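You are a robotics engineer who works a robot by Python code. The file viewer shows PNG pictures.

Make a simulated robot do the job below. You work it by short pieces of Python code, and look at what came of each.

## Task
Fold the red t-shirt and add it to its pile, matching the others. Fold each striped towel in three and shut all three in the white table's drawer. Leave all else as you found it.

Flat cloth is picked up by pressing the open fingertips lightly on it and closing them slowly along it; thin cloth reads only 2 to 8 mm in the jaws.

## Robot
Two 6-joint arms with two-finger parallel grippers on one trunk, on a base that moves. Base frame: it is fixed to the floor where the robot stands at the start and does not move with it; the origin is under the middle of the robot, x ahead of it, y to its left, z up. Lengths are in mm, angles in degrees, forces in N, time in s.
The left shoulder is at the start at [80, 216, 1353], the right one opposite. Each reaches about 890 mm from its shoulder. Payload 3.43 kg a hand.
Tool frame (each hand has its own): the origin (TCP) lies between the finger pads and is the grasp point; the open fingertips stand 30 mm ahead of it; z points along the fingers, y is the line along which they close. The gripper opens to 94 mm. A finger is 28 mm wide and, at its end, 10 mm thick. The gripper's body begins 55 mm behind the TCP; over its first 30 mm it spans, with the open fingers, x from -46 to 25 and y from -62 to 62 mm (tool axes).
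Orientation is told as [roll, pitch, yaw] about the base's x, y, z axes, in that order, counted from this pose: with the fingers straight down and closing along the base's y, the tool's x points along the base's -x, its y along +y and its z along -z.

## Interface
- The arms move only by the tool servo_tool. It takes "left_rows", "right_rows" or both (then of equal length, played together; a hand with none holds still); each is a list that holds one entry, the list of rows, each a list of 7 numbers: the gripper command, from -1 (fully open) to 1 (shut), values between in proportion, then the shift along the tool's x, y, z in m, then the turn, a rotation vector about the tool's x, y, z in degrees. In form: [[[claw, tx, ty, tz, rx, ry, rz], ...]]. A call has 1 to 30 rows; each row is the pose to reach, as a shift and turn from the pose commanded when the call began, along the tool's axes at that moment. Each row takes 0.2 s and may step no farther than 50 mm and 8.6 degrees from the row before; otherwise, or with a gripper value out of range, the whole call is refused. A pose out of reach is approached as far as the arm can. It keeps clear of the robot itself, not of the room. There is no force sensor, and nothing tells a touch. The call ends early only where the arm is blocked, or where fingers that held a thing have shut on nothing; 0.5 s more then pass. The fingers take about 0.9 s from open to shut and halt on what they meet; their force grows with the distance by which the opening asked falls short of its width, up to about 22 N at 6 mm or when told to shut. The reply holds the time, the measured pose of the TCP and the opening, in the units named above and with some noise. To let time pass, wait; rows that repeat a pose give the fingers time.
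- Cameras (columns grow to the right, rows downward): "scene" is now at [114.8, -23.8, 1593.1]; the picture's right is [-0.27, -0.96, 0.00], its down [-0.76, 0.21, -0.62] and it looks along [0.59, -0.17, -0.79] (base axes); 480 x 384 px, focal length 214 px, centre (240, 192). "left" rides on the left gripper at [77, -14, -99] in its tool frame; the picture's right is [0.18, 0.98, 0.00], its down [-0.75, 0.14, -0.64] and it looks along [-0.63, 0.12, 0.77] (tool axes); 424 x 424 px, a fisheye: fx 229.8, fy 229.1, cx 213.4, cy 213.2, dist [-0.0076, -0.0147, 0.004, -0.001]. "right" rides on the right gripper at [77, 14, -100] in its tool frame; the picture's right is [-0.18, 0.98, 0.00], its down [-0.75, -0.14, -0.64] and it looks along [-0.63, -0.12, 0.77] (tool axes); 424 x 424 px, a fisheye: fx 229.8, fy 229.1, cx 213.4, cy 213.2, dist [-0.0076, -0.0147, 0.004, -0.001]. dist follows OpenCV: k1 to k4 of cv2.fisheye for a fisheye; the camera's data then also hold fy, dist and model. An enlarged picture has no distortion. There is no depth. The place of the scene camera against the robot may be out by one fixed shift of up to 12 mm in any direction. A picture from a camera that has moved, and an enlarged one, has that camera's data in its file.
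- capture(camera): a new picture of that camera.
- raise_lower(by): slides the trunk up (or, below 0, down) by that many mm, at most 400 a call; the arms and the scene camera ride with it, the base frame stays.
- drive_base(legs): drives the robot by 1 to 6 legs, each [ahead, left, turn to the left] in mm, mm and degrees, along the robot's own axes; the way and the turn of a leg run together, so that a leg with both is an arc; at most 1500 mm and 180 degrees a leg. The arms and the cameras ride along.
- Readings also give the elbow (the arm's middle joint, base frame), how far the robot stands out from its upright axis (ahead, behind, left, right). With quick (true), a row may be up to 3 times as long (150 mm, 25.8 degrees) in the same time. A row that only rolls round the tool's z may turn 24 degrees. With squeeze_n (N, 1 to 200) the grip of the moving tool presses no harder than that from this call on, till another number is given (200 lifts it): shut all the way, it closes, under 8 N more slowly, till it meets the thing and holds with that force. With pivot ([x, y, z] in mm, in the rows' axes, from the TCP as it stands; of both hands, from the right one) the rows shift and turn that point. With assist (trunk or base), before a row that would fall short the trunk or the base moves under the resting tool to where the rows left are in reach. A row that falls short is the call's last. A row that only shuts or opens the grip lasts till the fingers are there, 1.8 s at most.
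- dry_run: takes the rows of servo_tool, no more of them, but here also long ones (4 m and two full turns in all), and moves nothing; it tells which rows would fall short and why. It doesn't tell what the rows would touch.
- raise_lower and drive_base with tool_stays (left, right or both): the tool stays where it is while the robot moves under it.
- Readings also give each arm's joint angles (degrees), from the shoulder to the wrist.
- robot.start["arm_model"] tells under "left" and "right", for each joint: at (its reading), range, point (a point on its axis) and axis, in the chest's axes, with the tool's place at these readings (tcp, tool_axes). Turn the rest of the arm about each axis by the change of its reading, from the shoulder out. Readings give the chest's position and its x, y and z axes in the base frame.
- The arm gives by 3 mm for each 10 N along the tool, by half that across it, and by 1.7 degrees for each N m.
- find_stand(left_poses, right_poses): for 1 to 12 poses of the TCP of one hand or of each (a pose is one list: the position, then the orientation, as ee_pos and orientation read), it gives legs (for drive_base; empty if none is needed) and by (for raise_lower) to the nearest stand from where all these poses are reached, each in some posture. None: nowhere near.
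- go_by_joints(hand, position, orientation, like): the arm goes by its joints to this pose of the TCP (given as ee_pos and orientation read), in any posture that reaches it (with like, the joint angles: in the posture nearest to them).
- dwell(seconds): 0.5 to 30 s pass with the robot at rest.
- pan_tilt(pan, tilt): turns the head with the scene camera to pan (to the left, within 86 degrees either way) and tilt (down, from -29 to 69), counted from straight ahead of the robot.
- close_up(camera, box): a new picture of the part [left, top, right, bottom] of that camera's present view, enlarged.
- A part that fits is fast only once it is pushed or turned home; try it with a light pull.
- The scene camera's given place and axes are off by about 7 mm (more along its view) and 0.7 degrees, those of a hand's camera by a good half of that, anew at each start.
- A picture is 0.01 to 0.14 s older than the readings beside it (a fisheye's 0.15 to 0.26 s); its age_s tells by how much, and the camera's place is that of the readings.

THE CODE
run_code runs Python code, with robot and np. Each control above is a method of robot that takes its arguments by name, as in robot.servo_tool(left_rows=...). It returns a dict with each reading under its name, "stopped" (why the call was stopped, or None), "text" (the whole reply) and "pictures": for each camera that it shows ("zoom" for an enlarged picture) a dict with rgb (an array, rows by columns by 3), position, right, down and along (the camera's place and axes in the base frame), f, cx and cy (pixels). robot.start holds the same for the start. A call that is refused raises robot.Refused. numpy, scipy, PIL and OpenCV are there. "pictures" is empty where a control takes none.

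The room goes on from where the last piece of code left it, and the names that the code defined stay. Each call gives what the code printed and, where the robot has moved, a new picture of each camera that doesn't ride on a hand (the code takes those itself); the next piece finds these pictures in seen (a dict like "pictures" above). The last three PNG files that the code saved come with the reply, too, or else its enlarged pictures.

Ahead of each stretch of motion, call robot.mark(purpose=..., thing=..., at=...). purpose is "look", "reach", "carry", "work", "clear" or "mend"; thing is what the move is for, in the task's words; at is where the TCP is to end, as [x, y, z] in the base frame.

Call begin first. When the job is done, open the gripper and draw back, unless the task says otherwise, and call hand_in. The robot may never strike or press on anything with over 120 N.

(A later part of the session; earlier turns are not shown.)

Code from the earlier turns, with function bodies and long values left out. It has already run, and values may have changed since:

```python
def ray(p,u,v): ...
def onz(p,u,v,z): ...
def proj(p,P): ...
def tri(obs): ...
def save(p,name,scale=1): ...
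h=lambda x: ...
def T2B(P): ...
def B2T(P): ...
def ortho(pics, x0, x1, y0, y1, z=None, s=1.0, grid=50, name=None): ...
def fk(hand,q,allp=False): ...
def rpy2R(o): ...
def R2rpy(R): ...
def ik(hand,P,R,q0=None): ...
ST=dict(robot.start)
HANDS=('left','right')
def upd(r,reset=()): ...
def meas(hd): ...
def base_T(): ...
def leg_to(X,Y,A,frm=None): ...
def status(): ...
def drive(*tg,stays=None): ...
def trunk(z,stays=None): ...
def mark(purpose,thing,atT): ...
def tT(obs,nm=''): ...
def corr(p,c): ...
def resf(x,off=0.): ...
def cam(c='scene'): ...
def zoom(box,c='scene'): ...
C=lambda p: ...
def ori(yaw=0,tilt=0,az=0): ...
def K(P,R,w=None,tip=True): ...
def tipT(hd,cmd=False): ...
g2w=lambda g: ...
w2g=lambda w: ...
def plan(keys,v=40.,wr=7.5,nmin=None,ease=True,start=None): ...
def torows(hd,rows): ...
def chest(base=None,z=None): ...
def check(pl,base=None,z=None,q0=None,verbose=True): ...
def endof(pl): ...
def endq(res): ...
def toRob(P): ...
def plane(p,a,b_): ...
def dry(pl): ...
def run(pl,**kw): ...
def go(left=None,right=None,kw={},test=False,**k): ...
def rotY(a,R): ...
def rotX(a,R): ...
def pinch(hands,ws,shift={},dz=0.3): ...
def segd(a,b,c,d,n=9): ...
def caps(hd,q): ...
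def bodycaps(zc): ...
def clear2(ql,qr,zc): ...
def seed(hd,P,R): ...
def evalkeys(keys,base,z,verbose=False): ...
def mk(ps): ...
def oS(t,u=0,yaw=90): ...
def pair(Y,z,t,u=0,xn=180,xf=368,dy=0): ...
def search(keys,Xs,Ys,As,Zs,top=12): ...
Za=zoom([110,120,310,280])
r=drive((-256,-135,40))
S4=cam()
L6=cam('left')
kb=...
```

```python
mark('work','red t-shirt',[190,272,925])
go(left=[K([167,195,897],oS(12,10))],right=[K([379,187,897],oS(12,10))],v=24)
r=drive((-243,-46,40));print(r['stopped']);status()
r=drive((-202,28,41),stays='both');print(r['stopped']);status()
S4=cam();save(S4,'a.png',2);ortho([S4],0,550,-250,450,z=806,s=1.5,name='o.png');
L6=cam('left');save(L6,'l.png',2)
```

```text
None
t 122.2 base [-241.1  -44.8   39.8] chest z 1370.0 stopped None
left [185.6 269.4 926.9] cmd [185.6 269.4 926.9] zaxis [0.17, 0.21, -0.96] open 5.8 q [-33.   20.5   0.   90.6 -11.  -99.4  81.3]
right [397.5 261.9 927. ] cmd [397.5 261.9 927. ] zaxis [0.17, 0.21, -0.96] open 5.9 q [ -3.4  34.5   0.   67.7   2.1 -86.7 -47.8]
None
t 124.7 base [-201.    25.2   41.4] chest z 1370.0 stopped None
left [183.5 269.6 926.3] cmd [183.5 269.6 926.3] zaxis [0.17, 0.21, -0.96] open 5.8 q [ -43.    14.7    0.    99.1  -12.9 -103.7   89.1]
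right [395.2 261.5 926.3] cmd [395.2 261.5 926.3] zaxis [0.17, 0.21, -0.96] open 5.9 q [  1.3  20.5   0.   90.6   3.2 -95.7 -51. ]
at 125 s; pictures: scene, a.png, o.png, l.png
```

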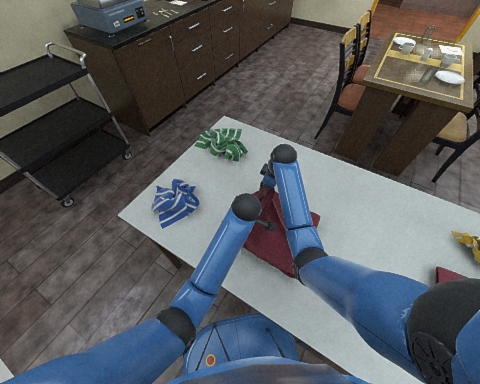

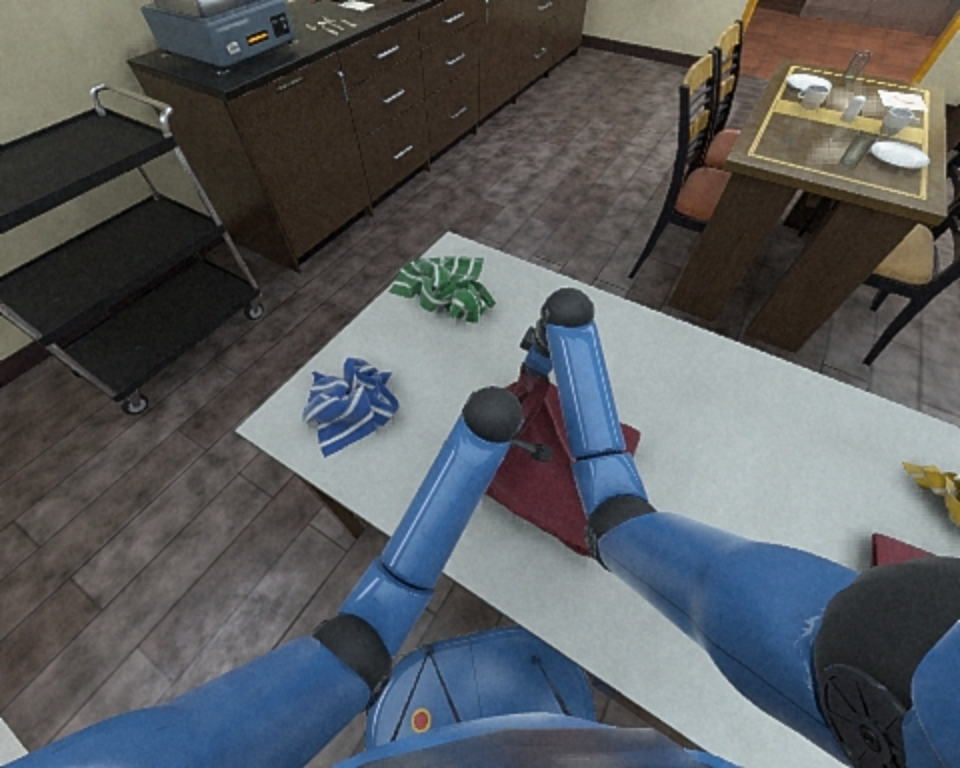

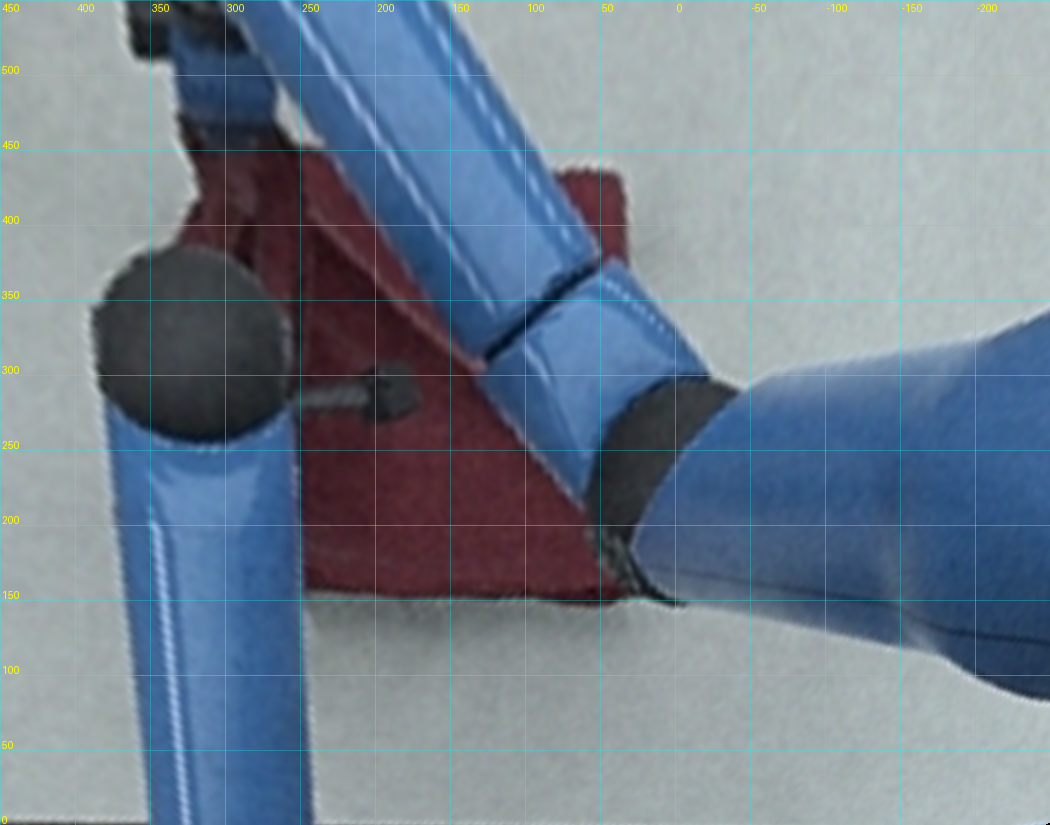

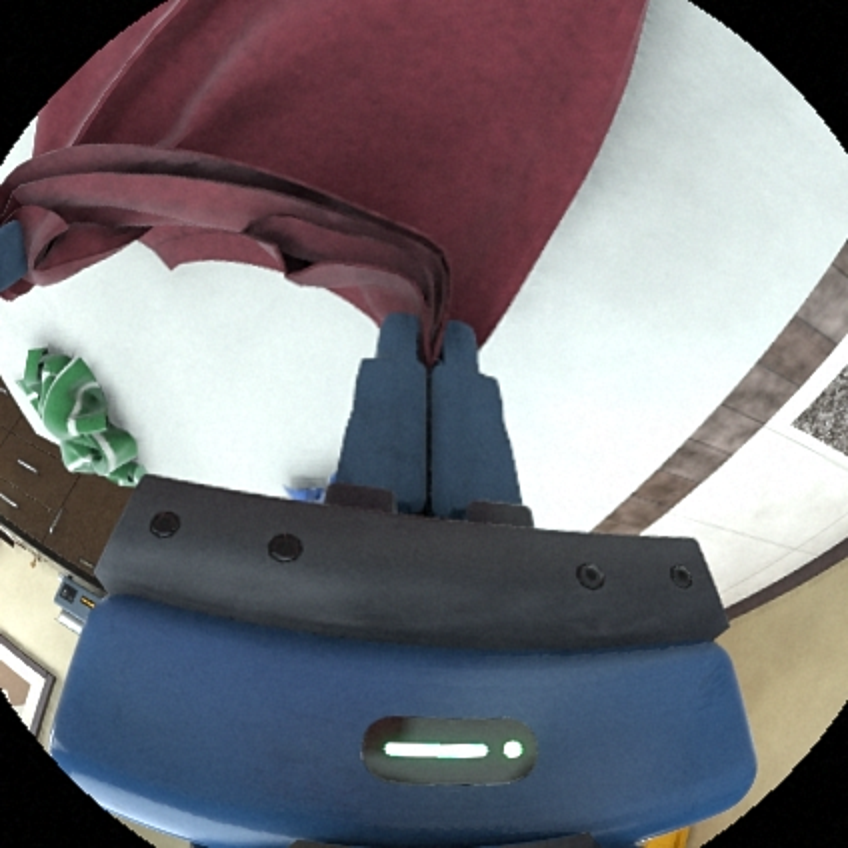

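```python
R6=cam('right');save(R6,'r.png',2)
print(B2T(onz(L6,h(173),h(268),803)))
ortho([L6],100,500,-20,450,z=805,s=1.8,name='l.png');ortho([R6],100,500,-20,450,z=805,s=1.8,name='o.png');
```

```text
[373.3 344.5 803. ]
at 125 s; pictures: r.png, l.png, o.png
```

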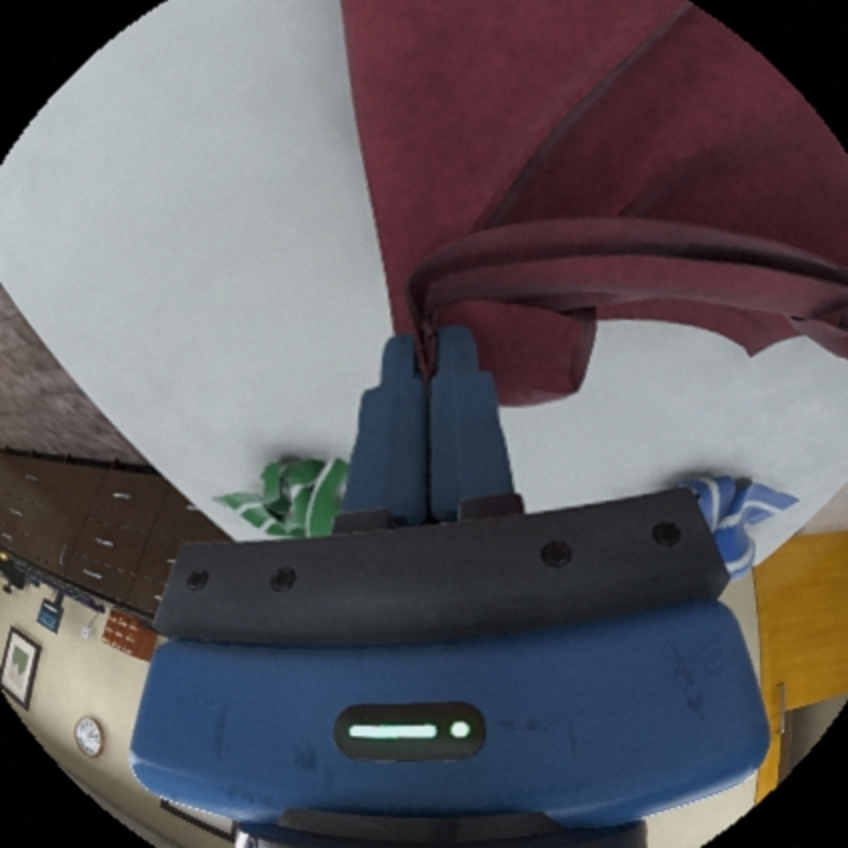

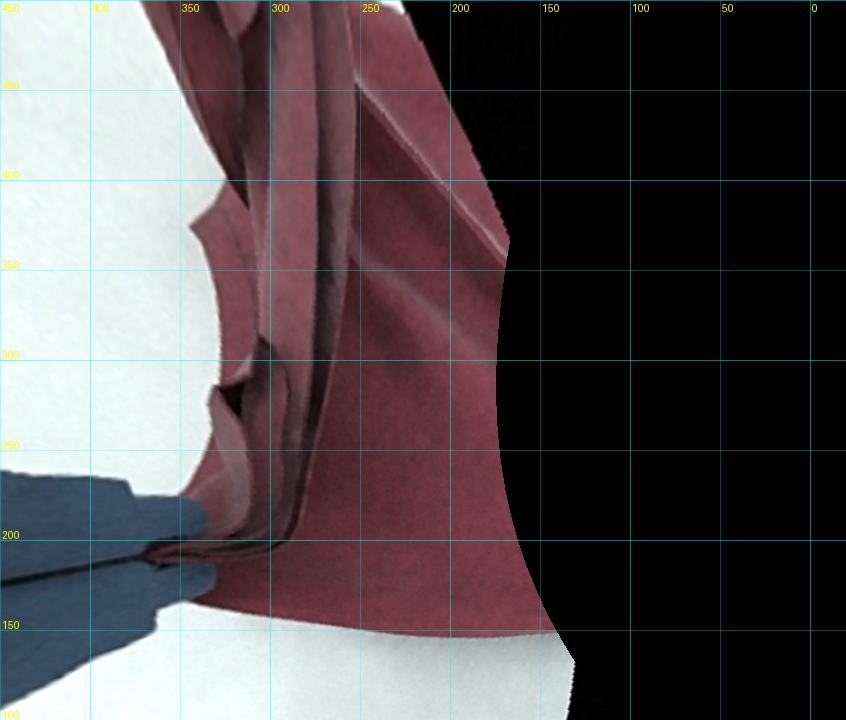

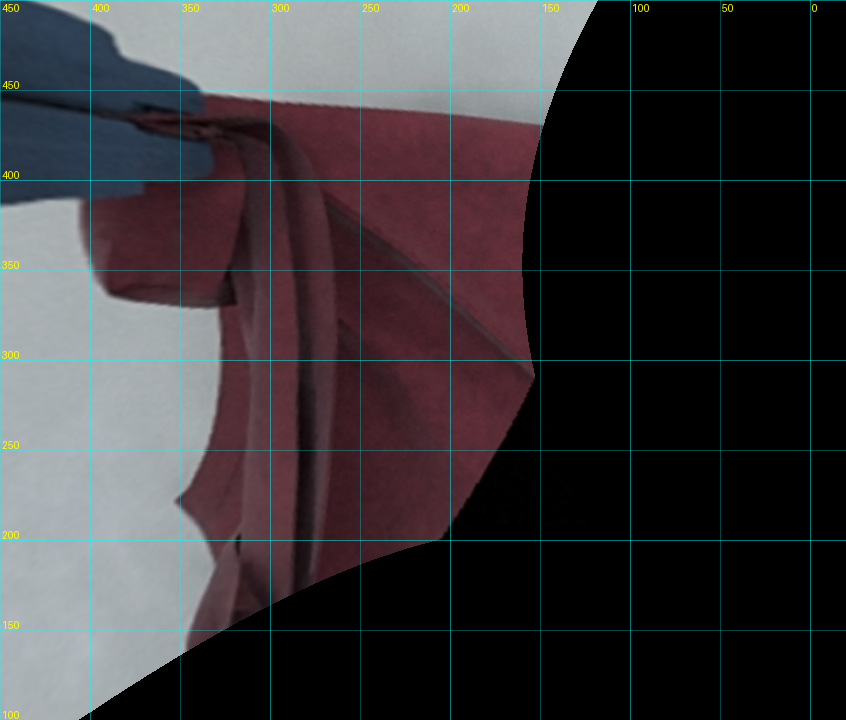

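```python
mark('work','red t-shirt',[190,310,858])
go(left=[K([190,298,858],oS(-5,4)),K([191,308,830],oS(-18,0))],right=[K([402,290,858],oS(-2,4)),K([403,300,830],oS(-9,0))],v=20,test=True)
```

```text
every row is in reach
left 6 rows, max err 0.0 bad [] qmin [ -40.8   15.2   73.6   -9.5 -103.5   76.3] qmax [ -24.7   23.3   97.7   17.6 -101.6   87.8] maxstep 7
right 6 rows, max err 0.0 bad [] qmin [ -4.9  22.4  42.8  -6.2 -97.  -50. ] qmax [  0.3  42.2  86.9   1.7 -91.5 -43.6] maxstep 11
at 125 s; pictures: scene
```

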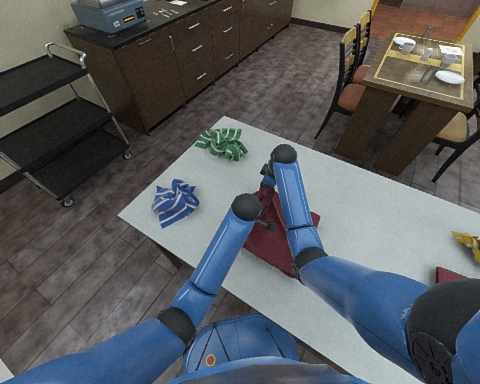

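```python
for tl,ul,tr,ur in((-35,0,-22,0),(-45,0,-30,10),(-55,0,-38,20),(-60,-10,-45,25),(-50,-10,-35,15)):
    pl=plan({'left':[K([190,298,858],oS(tl/2,4+ul/2)),K([191,312,832],oS(tl,ul))],'right':[K([402,290,858],oS(tr/2,5+ur/2)),K([403,304,832],oS(tr,ur))]},v=20)
    print(tl,ul,tr,ur,dry(pl)[:260]);check(pl)
```

```text
-35 0 -22 0 right hand would fall short: row 8 (row 8: the arm is stretched; short by 9.0 mm and 3.0 degrees; the last pose is in reach with the trunk moved by -50.0 mm; with assist the robot looks for a place from which the rows are in reach)
left 8 rows, max err 0.0 bad [] qmin [ -40.9   15.1   60.8   -9.1 -104.    69.7] qmax [ -17.7   28.    98.3   32.6 -102.3   88. ] maxstep 9
right 8 rows, max err 11.9 bad [6, 7] qmin [ -8.4  22.   12.5 -13.9 -99.2 -50.2] qmax [  0.3  57.2  87.9   1.2 -83.6 -37.3] maxstep 29
-45 0 -30 10 right hand would fall short: row 8, 9 (row 8: the arm is stretched; short by 7.0 mm and 3.0 degrees; no clear posture reaches the last pose from here; it does with the base 141.0 mm ahead and 141.0 to the left; with assist the robot looks for a place from whic
left 9 rows, max err 0.0 bad [] qmin [ -40.8   15.    48.7   -8.9 -104.1   64.4] qmax [ -14.6   32.3   98.4   40.2 -101.8   88. ] maxstep 11
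right 9 rows, max err 17.9 bad [7, 8] qmin [-12.5  21.8  12.5 -24.4 -98.6 -50. ] qmax [  0.1  56.   88.2   0.7 -84.  -28.4] maxstep 19
-55 0 -38 20 right hand would fall short: row 9, 10, 11 (row 9: the arm is stretched; short by 6.0 mm and 2.0 degrees; the last pose is in reach with the trunk moved by -100.0 mm; with assist the robot looks for a place from which the rows are in reach)
left 11 rows, max err 0.0 bad [] qmin [ -41.    15.    26.9   -9.1 -104.3   55. ] qmax [-12.2  40.9  98.6  46.4 -98.8  88.1] maxstep 15
right 11 rows, max err 29.9 bad [8, 9, 10] qmin [-16.   21.5  12.4 -33.6 -98.  -49.9] qmax [  0.   55.1  88.7   0.5 -84.9 -19.3] maxstep 19
-60 -10 -45 25 left hand would fall short: row 10, 11 (row 10: the arm is stretched; short by 4.0 mm and 3.0 degrees; the last pose is in reach with the trunk moved by -50.0 mm; with assist the robot looks for a place from which the rows are in reach)
right hand would fall s
left 11 rows, max err 15.8 bad [9, 10] qmin [ -40.8   15.3   12.5   -8.8 -106.9   57.7] qmax [-12.1  48.3  98.2  46.3 -96.4  88.1] maxstep 26
right 11 rows, max err 45.6 bad [7, 8, 9, 10] qmin [-17.6  21.6  12.4 -38.  -98.1 -49.8] qmax [ -0.2  55.1  88.6   0.1 -85.8 -14.7] maxstep 26
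-50 -10 -35 15 right hand would fall short: row 9, 10 (row 9: the arm is stretched; short by 13.0 mm and 5.0 degrees; no clear posture reaches the last pose from here; it does with the base 212.0 mm ahead and 212.0 to the left; with assist the robot looks for a place from wh
left 10 rows, max err 0.4 bad [] qmin [ -40.9   15.3   12.5   -9.  -106.9   59.5] qmax [-14.6  49.5  98.1  39.6 -95.3  88.1] maxstep 23
right 10 rows, max err 25.7 bad [7, 8, 9] qmin [-14.5  21.7  12.4 -29.5 -98.4 -49.9] qmax [  0.   55.9  88.4   0.5 -84.7 -23.7] maxstep 27
at 125 s; pictures: scene
```

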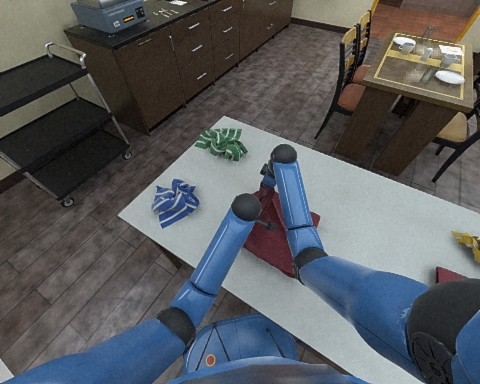

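```python
kb=mk([pair(280,895,-22,5,188,400,-8),pair(315,832,-58,0,191,403,-8),pair(300,815,-45,0,186,412,-10),pair(290,900,-30,5,204,394,-10)])
res=[]
for A in(20,30,41,50,60):
  for Yb in(40,90,140,190,240,290):
    for z in(1240,1300,1370):
        o=evalkeys(kb,(-202,Yb,A),z)
        if o[:,0].max()<1: res.append((A,Yb,z,*o[:,1:].min(0)))
print(np.array(res))
```

```text
[]
at 125 s; pictures: none, as the robot has not moved
```

```python
for tt in(-25,-35,-45,-55):
  kb=mk([pair(305,815,tt,0,186,412,-10)])
  res=[]
  for A in(0,20,41,60):
    for Yb in(0,60,120,180,240,300,360,420):
      for z in(1200,1280,1370):
        o=evalkeys(kb,(-202,Yb,A),z)
        if o[:,0].max()<1: res.append((A,Yb,z,*o[:,1:].min(0)))
  res.sort(key=lambda r:-min(r[3],r[4],r[5]*5));print(tt);print(np.array(res[:5]))
```

```text
-25
[[  60.     0.  1370.    67.6  153.2    8.3]
 [  41.   120.  1370.    40.1   77.6   14.1]
 [  20.   240.  1370.    31.9   39.    12.3]
 [  60.    60.  1370.    27.3  108.2   10.9]
 [   0.   360.  1370.    25.8   36.9    3.2]]
-35
[[  60.    60.  1370.    44.6  143.8    6.7]
 [  41.   180.  1370.    20.5   70.8   11.3]
 [  20.   300.  1370.    16.1   35.4   12.6]
 [  60.     0.  1280.    30.   146.7    2. ]
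 [  60.   120.  1370.     8.4   98.8    6.7]]
-45
[[  41.   120.  1280.    28.9   87.8    4.3]
 [  20.   240.  1280.    11.9   40.3    4.5]
 [  20.   360.  1370.     7.6   32.    11.7]
 [  41.   240.  1370.     5.9   65.8    8.6]
 [  60.   120.  1370.    27.4  151.9   -1.3]]
-55
[[  20.   420.  1370.     8.7   30.4    9.3]
 [  41.   300.  1370.    -2.8   63.5    7.8]
 [  20.   300.  1280.   -10.    33.8    4.1]
 [  60.   240.  1370.   -16.3  107.2   -1.3]
 [  41.   360.  1370.   -25.4   43.7    8.3]]
at 125 s; pictures: none, as the robot has not moved
```

```python
go(left=[K([190,300,858],oS(-15,4)),K([191,314,830],oS(-38,0))],right=[K([402,290,858],oS(-4,5)),K([403,302,830],oS(-16,2))],v=20)
mark('clear','red t-shirt',[191,330,870])
go(left=[K([191,318,830],oS(-38,0),30),K([191,335,838],oS(-34,0),34),K([191,335,870],oS(-22,0),34)],right=[K([403,304,830],oS(-14,2),30),K([403,320,838],oS(-8,2),34),K([403,322,870],oS(0,2),34)],nmin=[3,2,2],v=20)
status()
L6=cam('left');R6=cam('right');save(L6,'l.png',2);save(R6,'r.png',2)
o1=ortho([L6],130,300,200,420,z=812,s=3);o2=ortho([R6],290,460,200,420,z=812,s=3);save(np.vstack([o2,o1]),'o.png')
```

```text
t 129.0 base [-200.9   25.1   41.4] chest z 1370.0 stopped None
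left [190.9 346.4 897.4] cmd [191.  346.2 897.8] zaxis [0.0, -0.38, -0.93] open 33.9 q [ -20.1   25.7    0.    75.9   22.  -108.4   74.8]
right [401.7 322.6 899.4] cmd [402. 322. 900.] zaxis [0.03, -0.01, -1.0] open 33.8 q [ -4.6  37.    0.   59.9  -1.6 -95.7 -44.2]
at 129 s; pictures: scene, l.png, r.png, o.png
```

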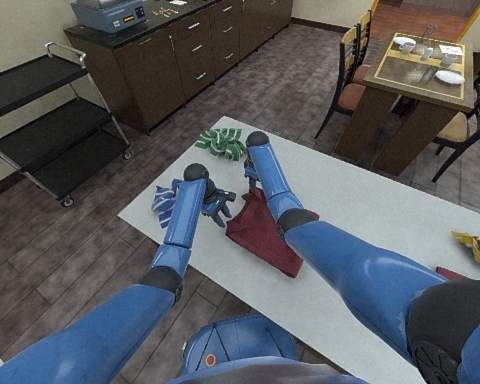

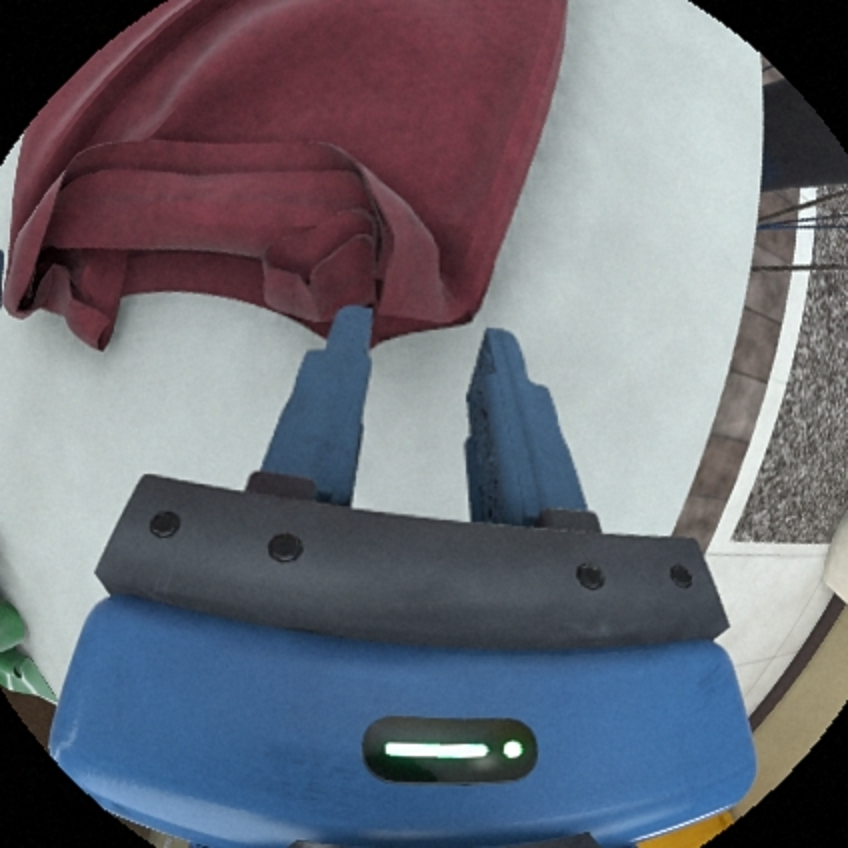

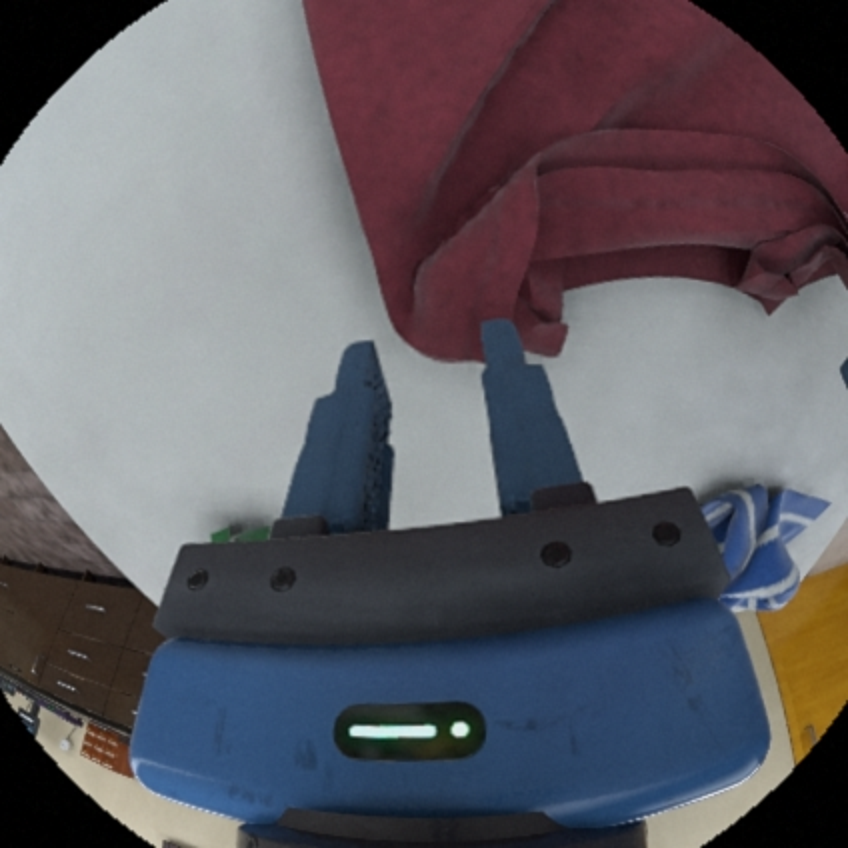

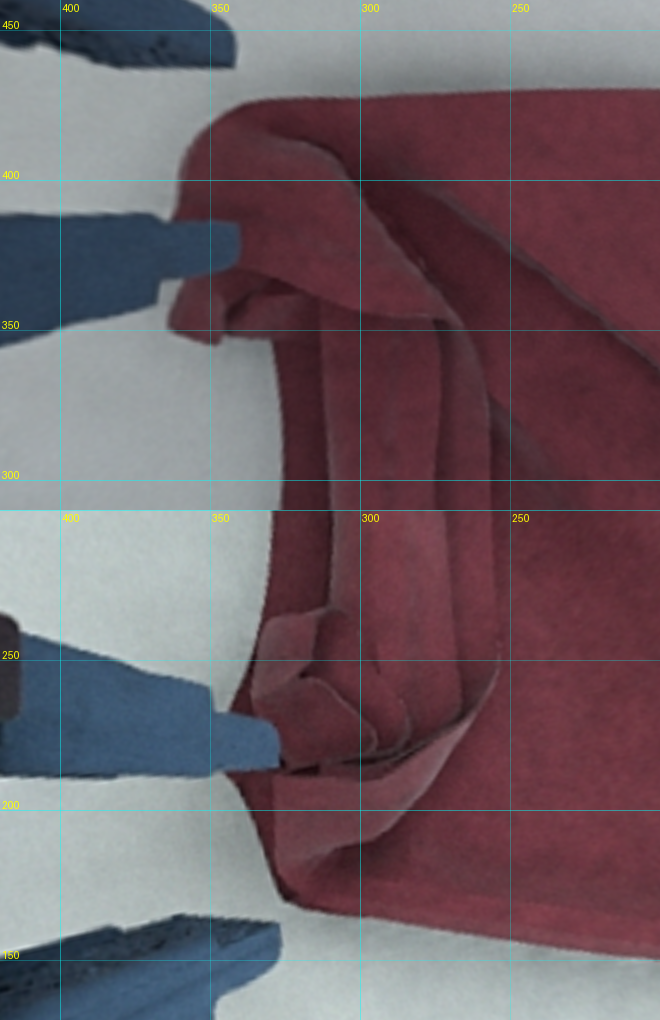

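```python
Lz=zoom([0,40,250,190],'left');Rz=zoom([190,40,424,190],'right');save(Lz,'l.png',2);save(Rz,'r.png',2)
Za=zoom([215,170,325,285]);save(Za,'a.png',2)
```

```text
at 130 s; pictures: l.png, r.png, a.png
```

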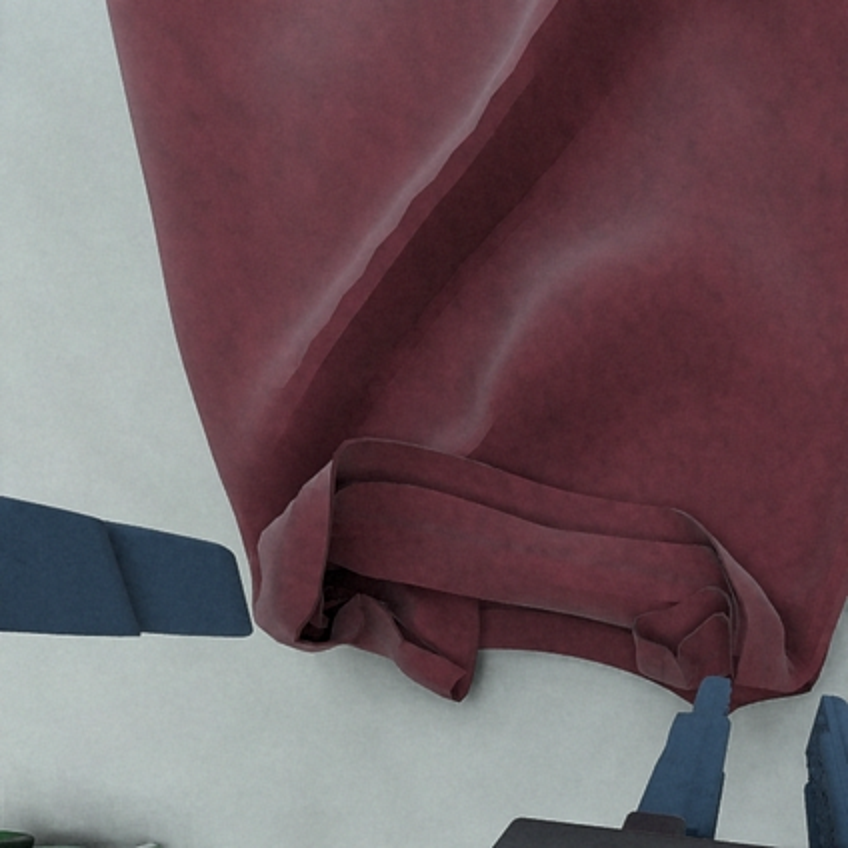

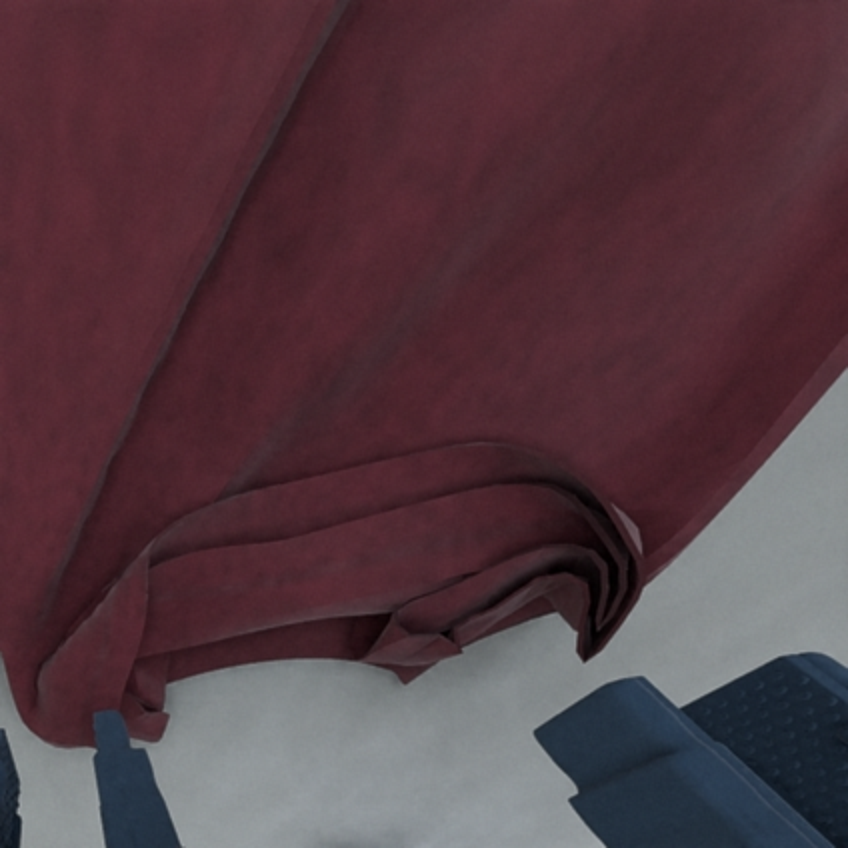

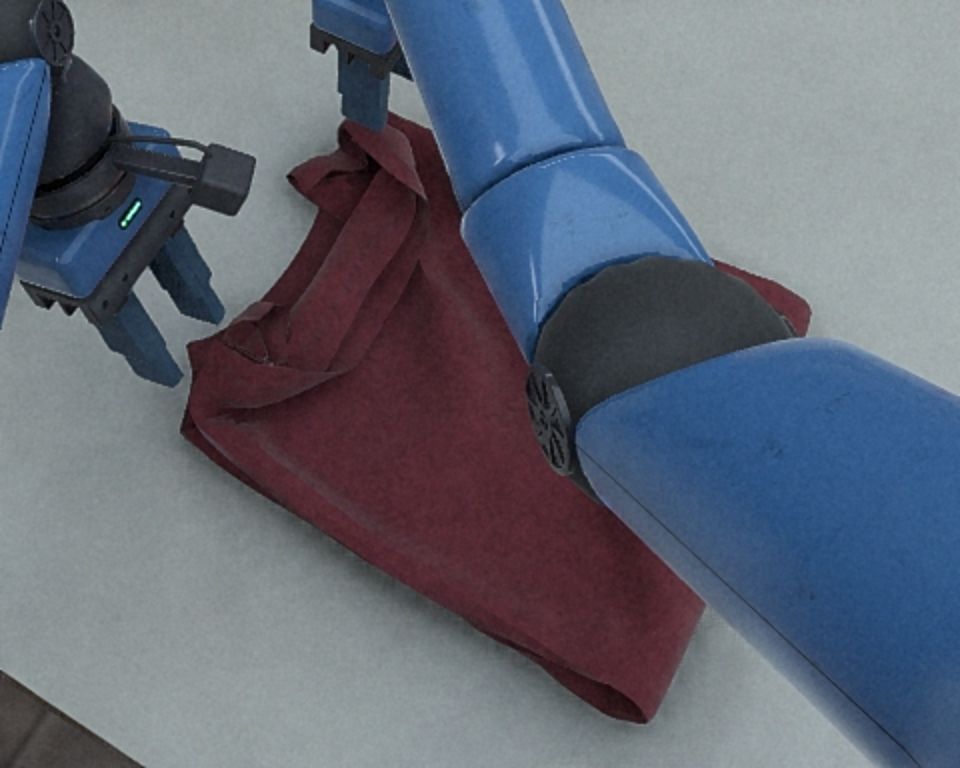

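```python
tT([(Lz,333,460),(Rz,150,545),(Za,423,203)],'far apex')
tT([(Lz,675,509),(Za,335,373)],'near apex')
tT([(Lz,458,702),(Rz,162,742),(Za,287,178)],'far flap corner')
tT([(Lz,640,612),(Rz,392,612)],'near flap')
tT([(Lz,458,456),(Rz,225,496),(Za,420,263)],'edge mid')
tT([(Lz,730,712),(Rz,406,684),(Za,188,343)],'collar tip')
ortho([Za],100,500,-20,420,z=815,s=2,name='o.png');
```

```text
far apex [359.1 269.2 846.3] [6.2 5.7 5. ]
near apex [240.  261.9 829.7] [7.2 7.2]
far flap corner [348.2 362.7 816.3] [3.  0.7 3.5]
near flap [259.5 304.6 830.3] [1.9 1.9]
edge mid [329.9 256.7 828.2] [4.4 0.8 4.4]
collar tip [215.4 353.6 801.5] [8.  4.3 4.2]
at 130 s; pictures: o.png
```

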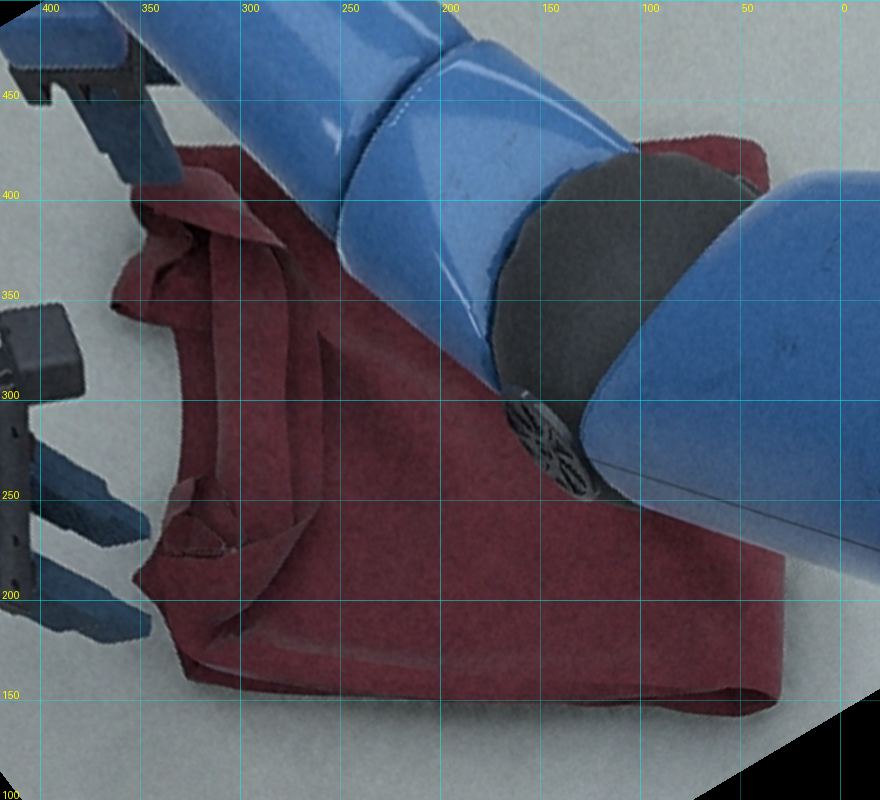

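```python
mark('work','red t-shirt',[300,400,855])
oq=oS(8,0)
go(left=[K([150,345,895],oS(-10,8)),K([110,350,900],oS(5,12)),K([100,370,900],oS(10,12)),K([100,380,900],oS(10,12)),K([100,385,900],oS(10,12)),K([100,390,900],oS(10,12))],
   right=[K([370,270,880],oS(4,0),70),K([306,228,860],oq,92),K([303,232,824],oq),K([301,300,823],oq),K([300,395,818],oq),K([300,405,860],oq)],v=[35,35,20,14,14,20])
status()
L6=cam('left');R6=cam('right');save(L6,'l.png',2);save(R6,'r.png',2)
Za=zoom([190,150,325,285]);save(Za,'a.png',2)
```

```text
t 134.2 base [-200.9   25.2   41.4] chest z 1370.0 stopped None
left [ 94.1 385.2 928.8] cmd [ 93.9 384.8 928.9] zaxis [0.21, 0.17, -0.96] open 33.9 q [ -23.     3.1    0.   114.9   -5.6 -103.3   70.7]
right [300.2 401.2 889.1] cmd [300.  400.8 889.7] zaxis [0.0, 0.13, -0.99] open 92.0 q [-15.5  33.    0.   64.8   4.2 -91.3 -32.7]
at 134 s; pictures: scene, l.png, r.png, a.png
```

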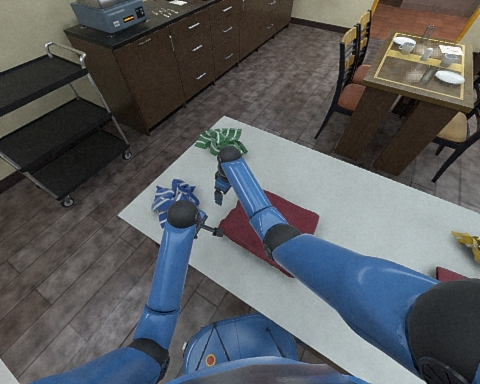

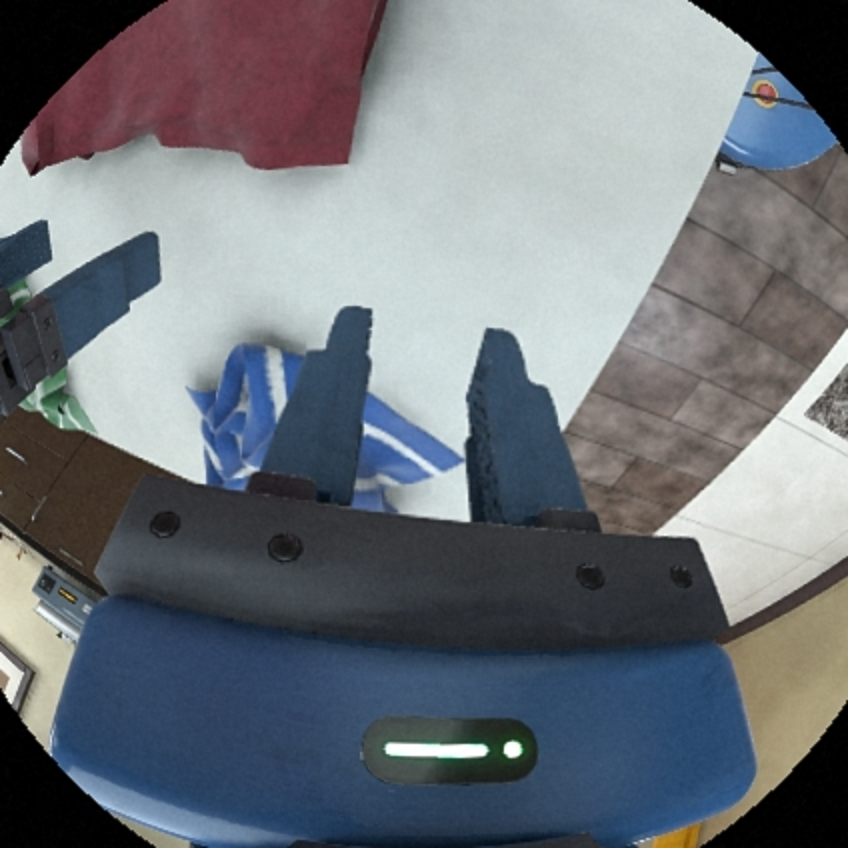

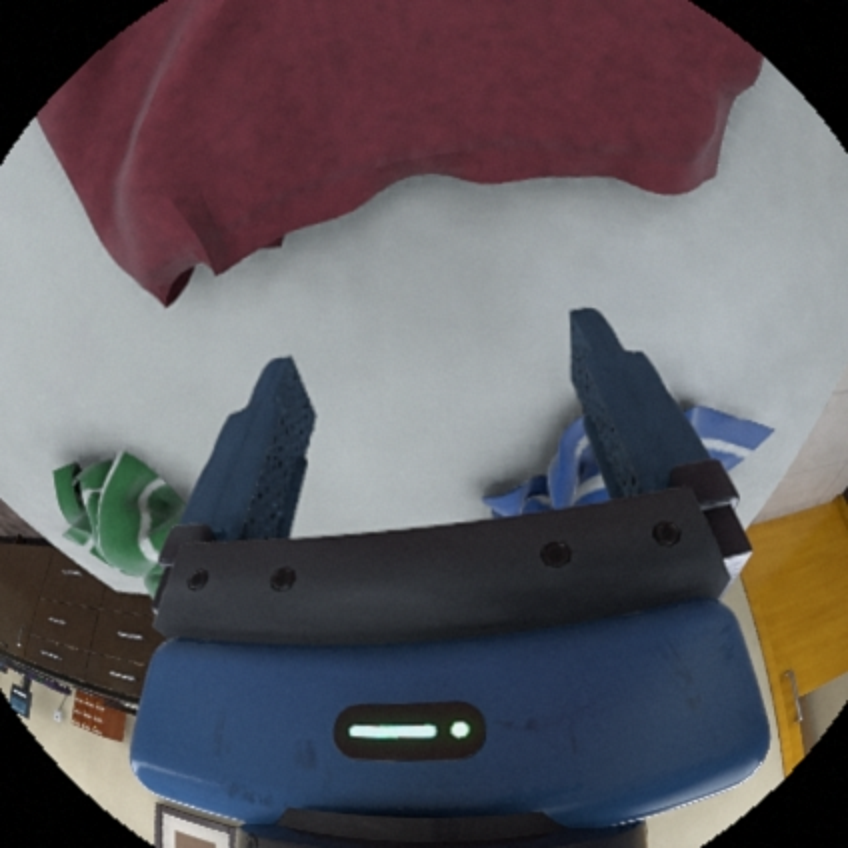

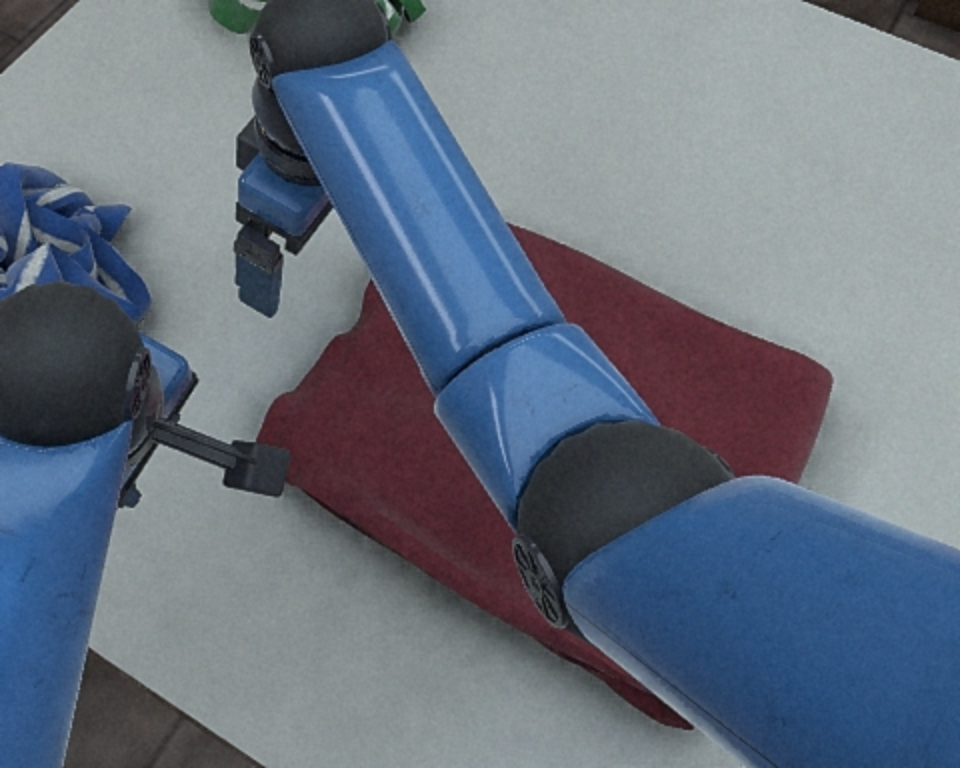

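```python
tT([(L6,349,163),(R6,716,177)],'near hem corner');tT([(L6,32,176),(R6,166,307)],'far hem corner');tT([(L6,155,134),(R6,430,174)],'mid')
ortho([R6],130,470,220,450,z=812,s=2.6,name='r.png');ortho([L6],130,470,220,450,z=812,s=2.6,name='l.png');ortho([Za],100,500,-20,420,z=815,s=2,name='o.png');
```

```text
near hem corner [168.8 365.7 805.5] [0.7 0.7]
far hem corner [404.9 374.1 832.4] [0.2 0.2]
mid [291.3 356.4 810. ] [0.2 0.2]
at 134 s; pictures: r.png, l.png, o.png
```

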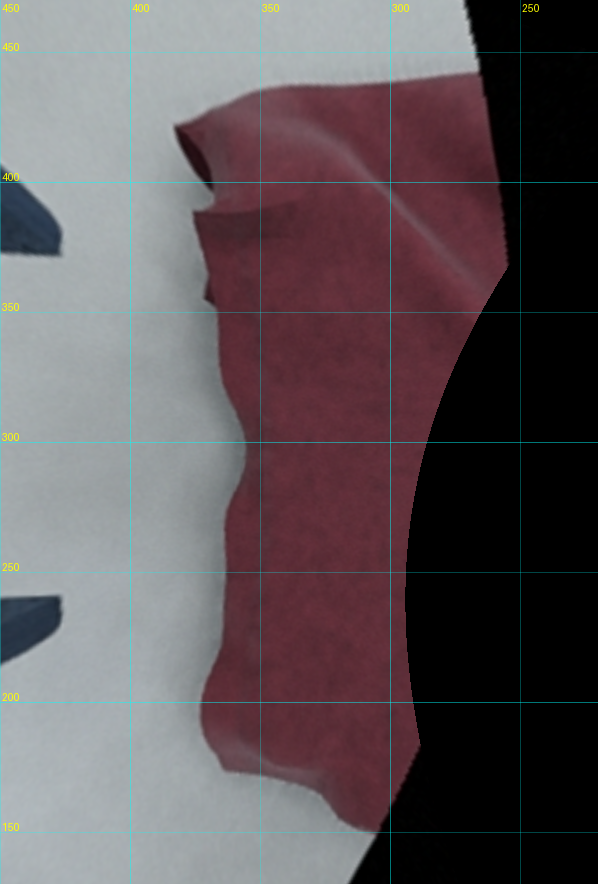

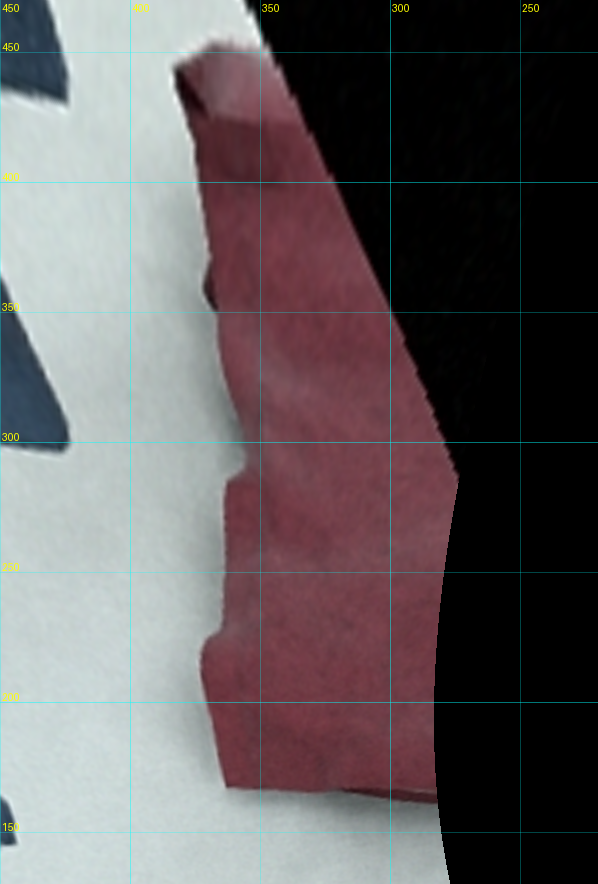

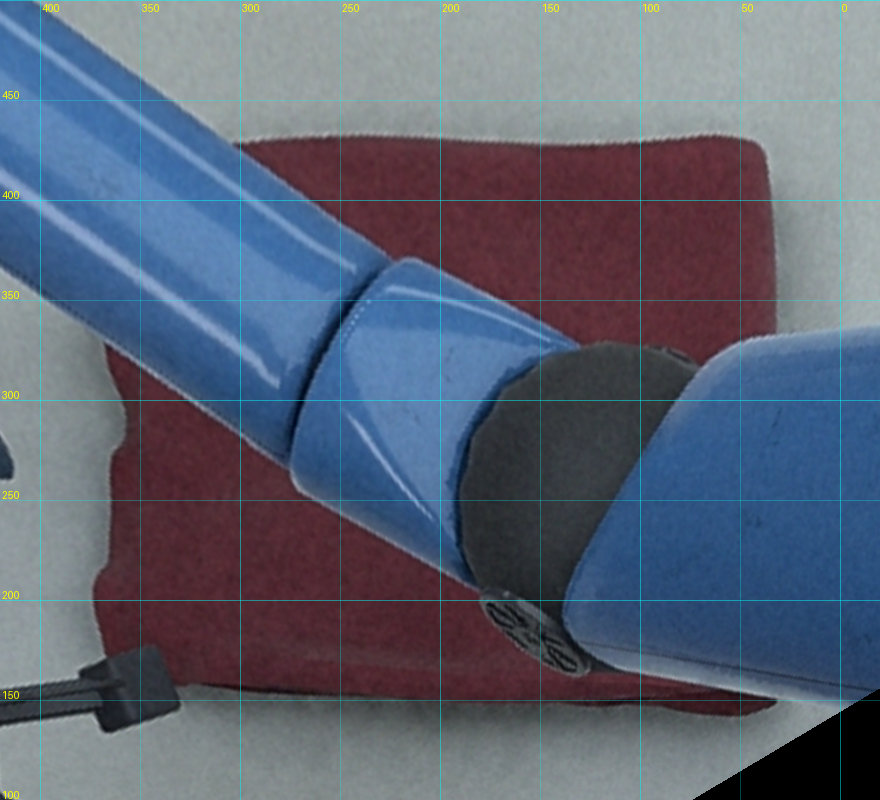

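```python
mark('reach','red t-shirt',[180,356,833])
oN=oS(0,2);oF=oS(4,-2)
go(left=[K([172,360,850],oN,32),K([180,356,815],oN,32),K([180,356,801],oN,32)],right=[K([398,368,865],oF,48),K([408,362,825],oF,48),K([408,362,803],oF,48)],v=[35,20,7])
print(tipT('left'),tipT('right'))
L6=cam('left');R6=cam('right');save(L6,'l.png',2);save(R6,'r.png',2)
```

```text
[181.2 355.7 804.1] [407.7 361.9 807. ]
at 137 s; pictures: scene, l.png, r.png
```

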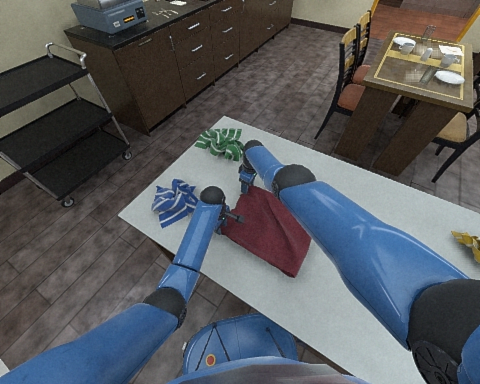

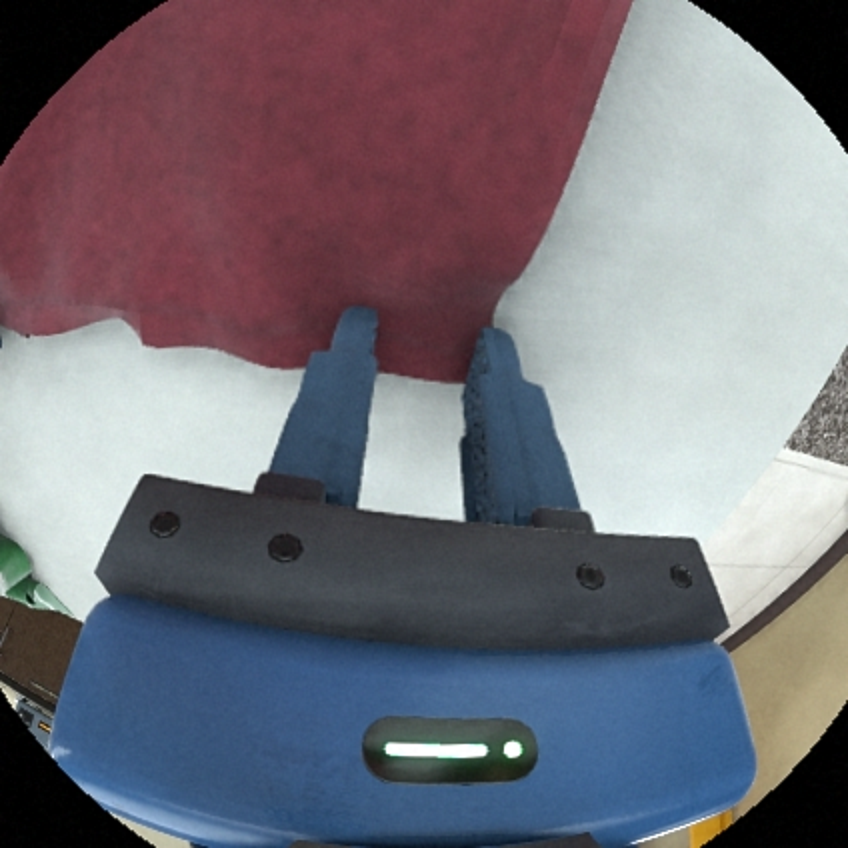

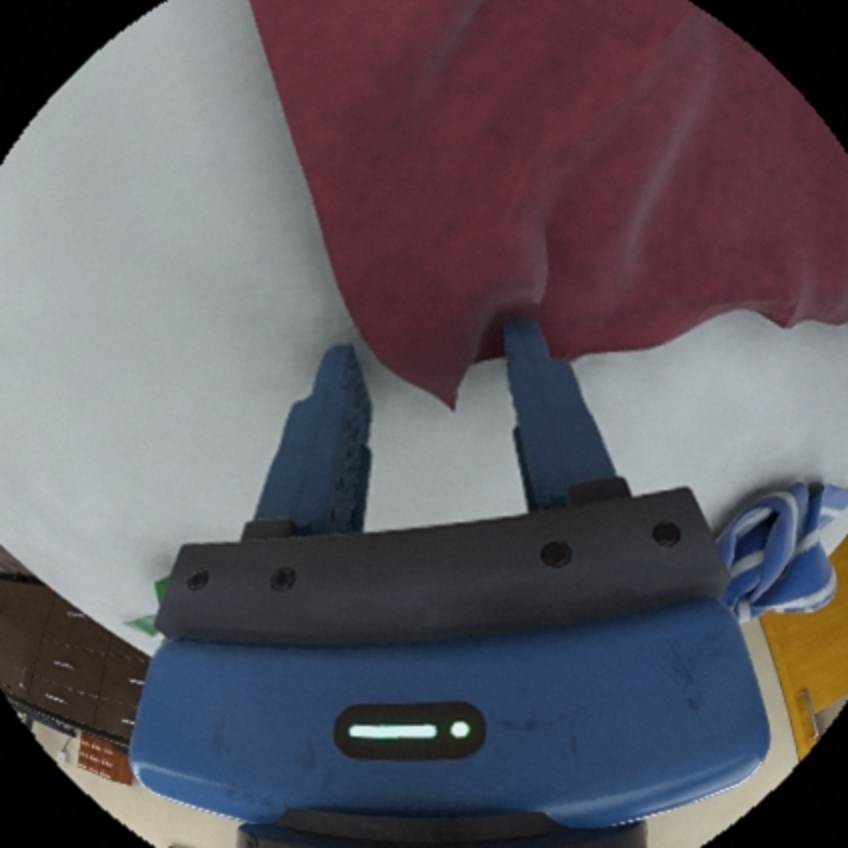

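```python
mark('work','red t-shirt',[186,312,846])
pinch(HANDS,[26,20,14,8,0,0],shift={'left':[6,0,0],'right':[-8,0,0]},dz=1)
print(ST['left_opening'],ST['right_opening'])
go(left=[K([186,354,825],oN),K([184,325,850],oN),K([183,313,818],oN)],right=[K([400,360,826],oF),K([402,325,850],oF),K([406,307,820],oF)],v=18)
status()
L6=cam('left');R6=cam('right');save(L6,'l.png',2);save(R6,'r.png',2)
```

```text
5.0 5.4
t 140.4 base [-200.9   25.2   41.4] chest z 1370.0 stopped None
left [182.2 313.4 848.2] cmd [182. 313. 848.] zaxis [0.03, -0.0, -1.0] open 5.0 q [-32.1  18.    0.   81.7   0.5 -97.8  80.8]
right [407.2 305.6 850.5] cmd [407.  304.9 849.9] zaxis [-0.03, 0.07, -1.0] open 5.0 q [ -0.9  35.9   0.   52.9   4.2 -87.6 -47.7]
at 140 s; pictures: scene, l.png, r.png
```

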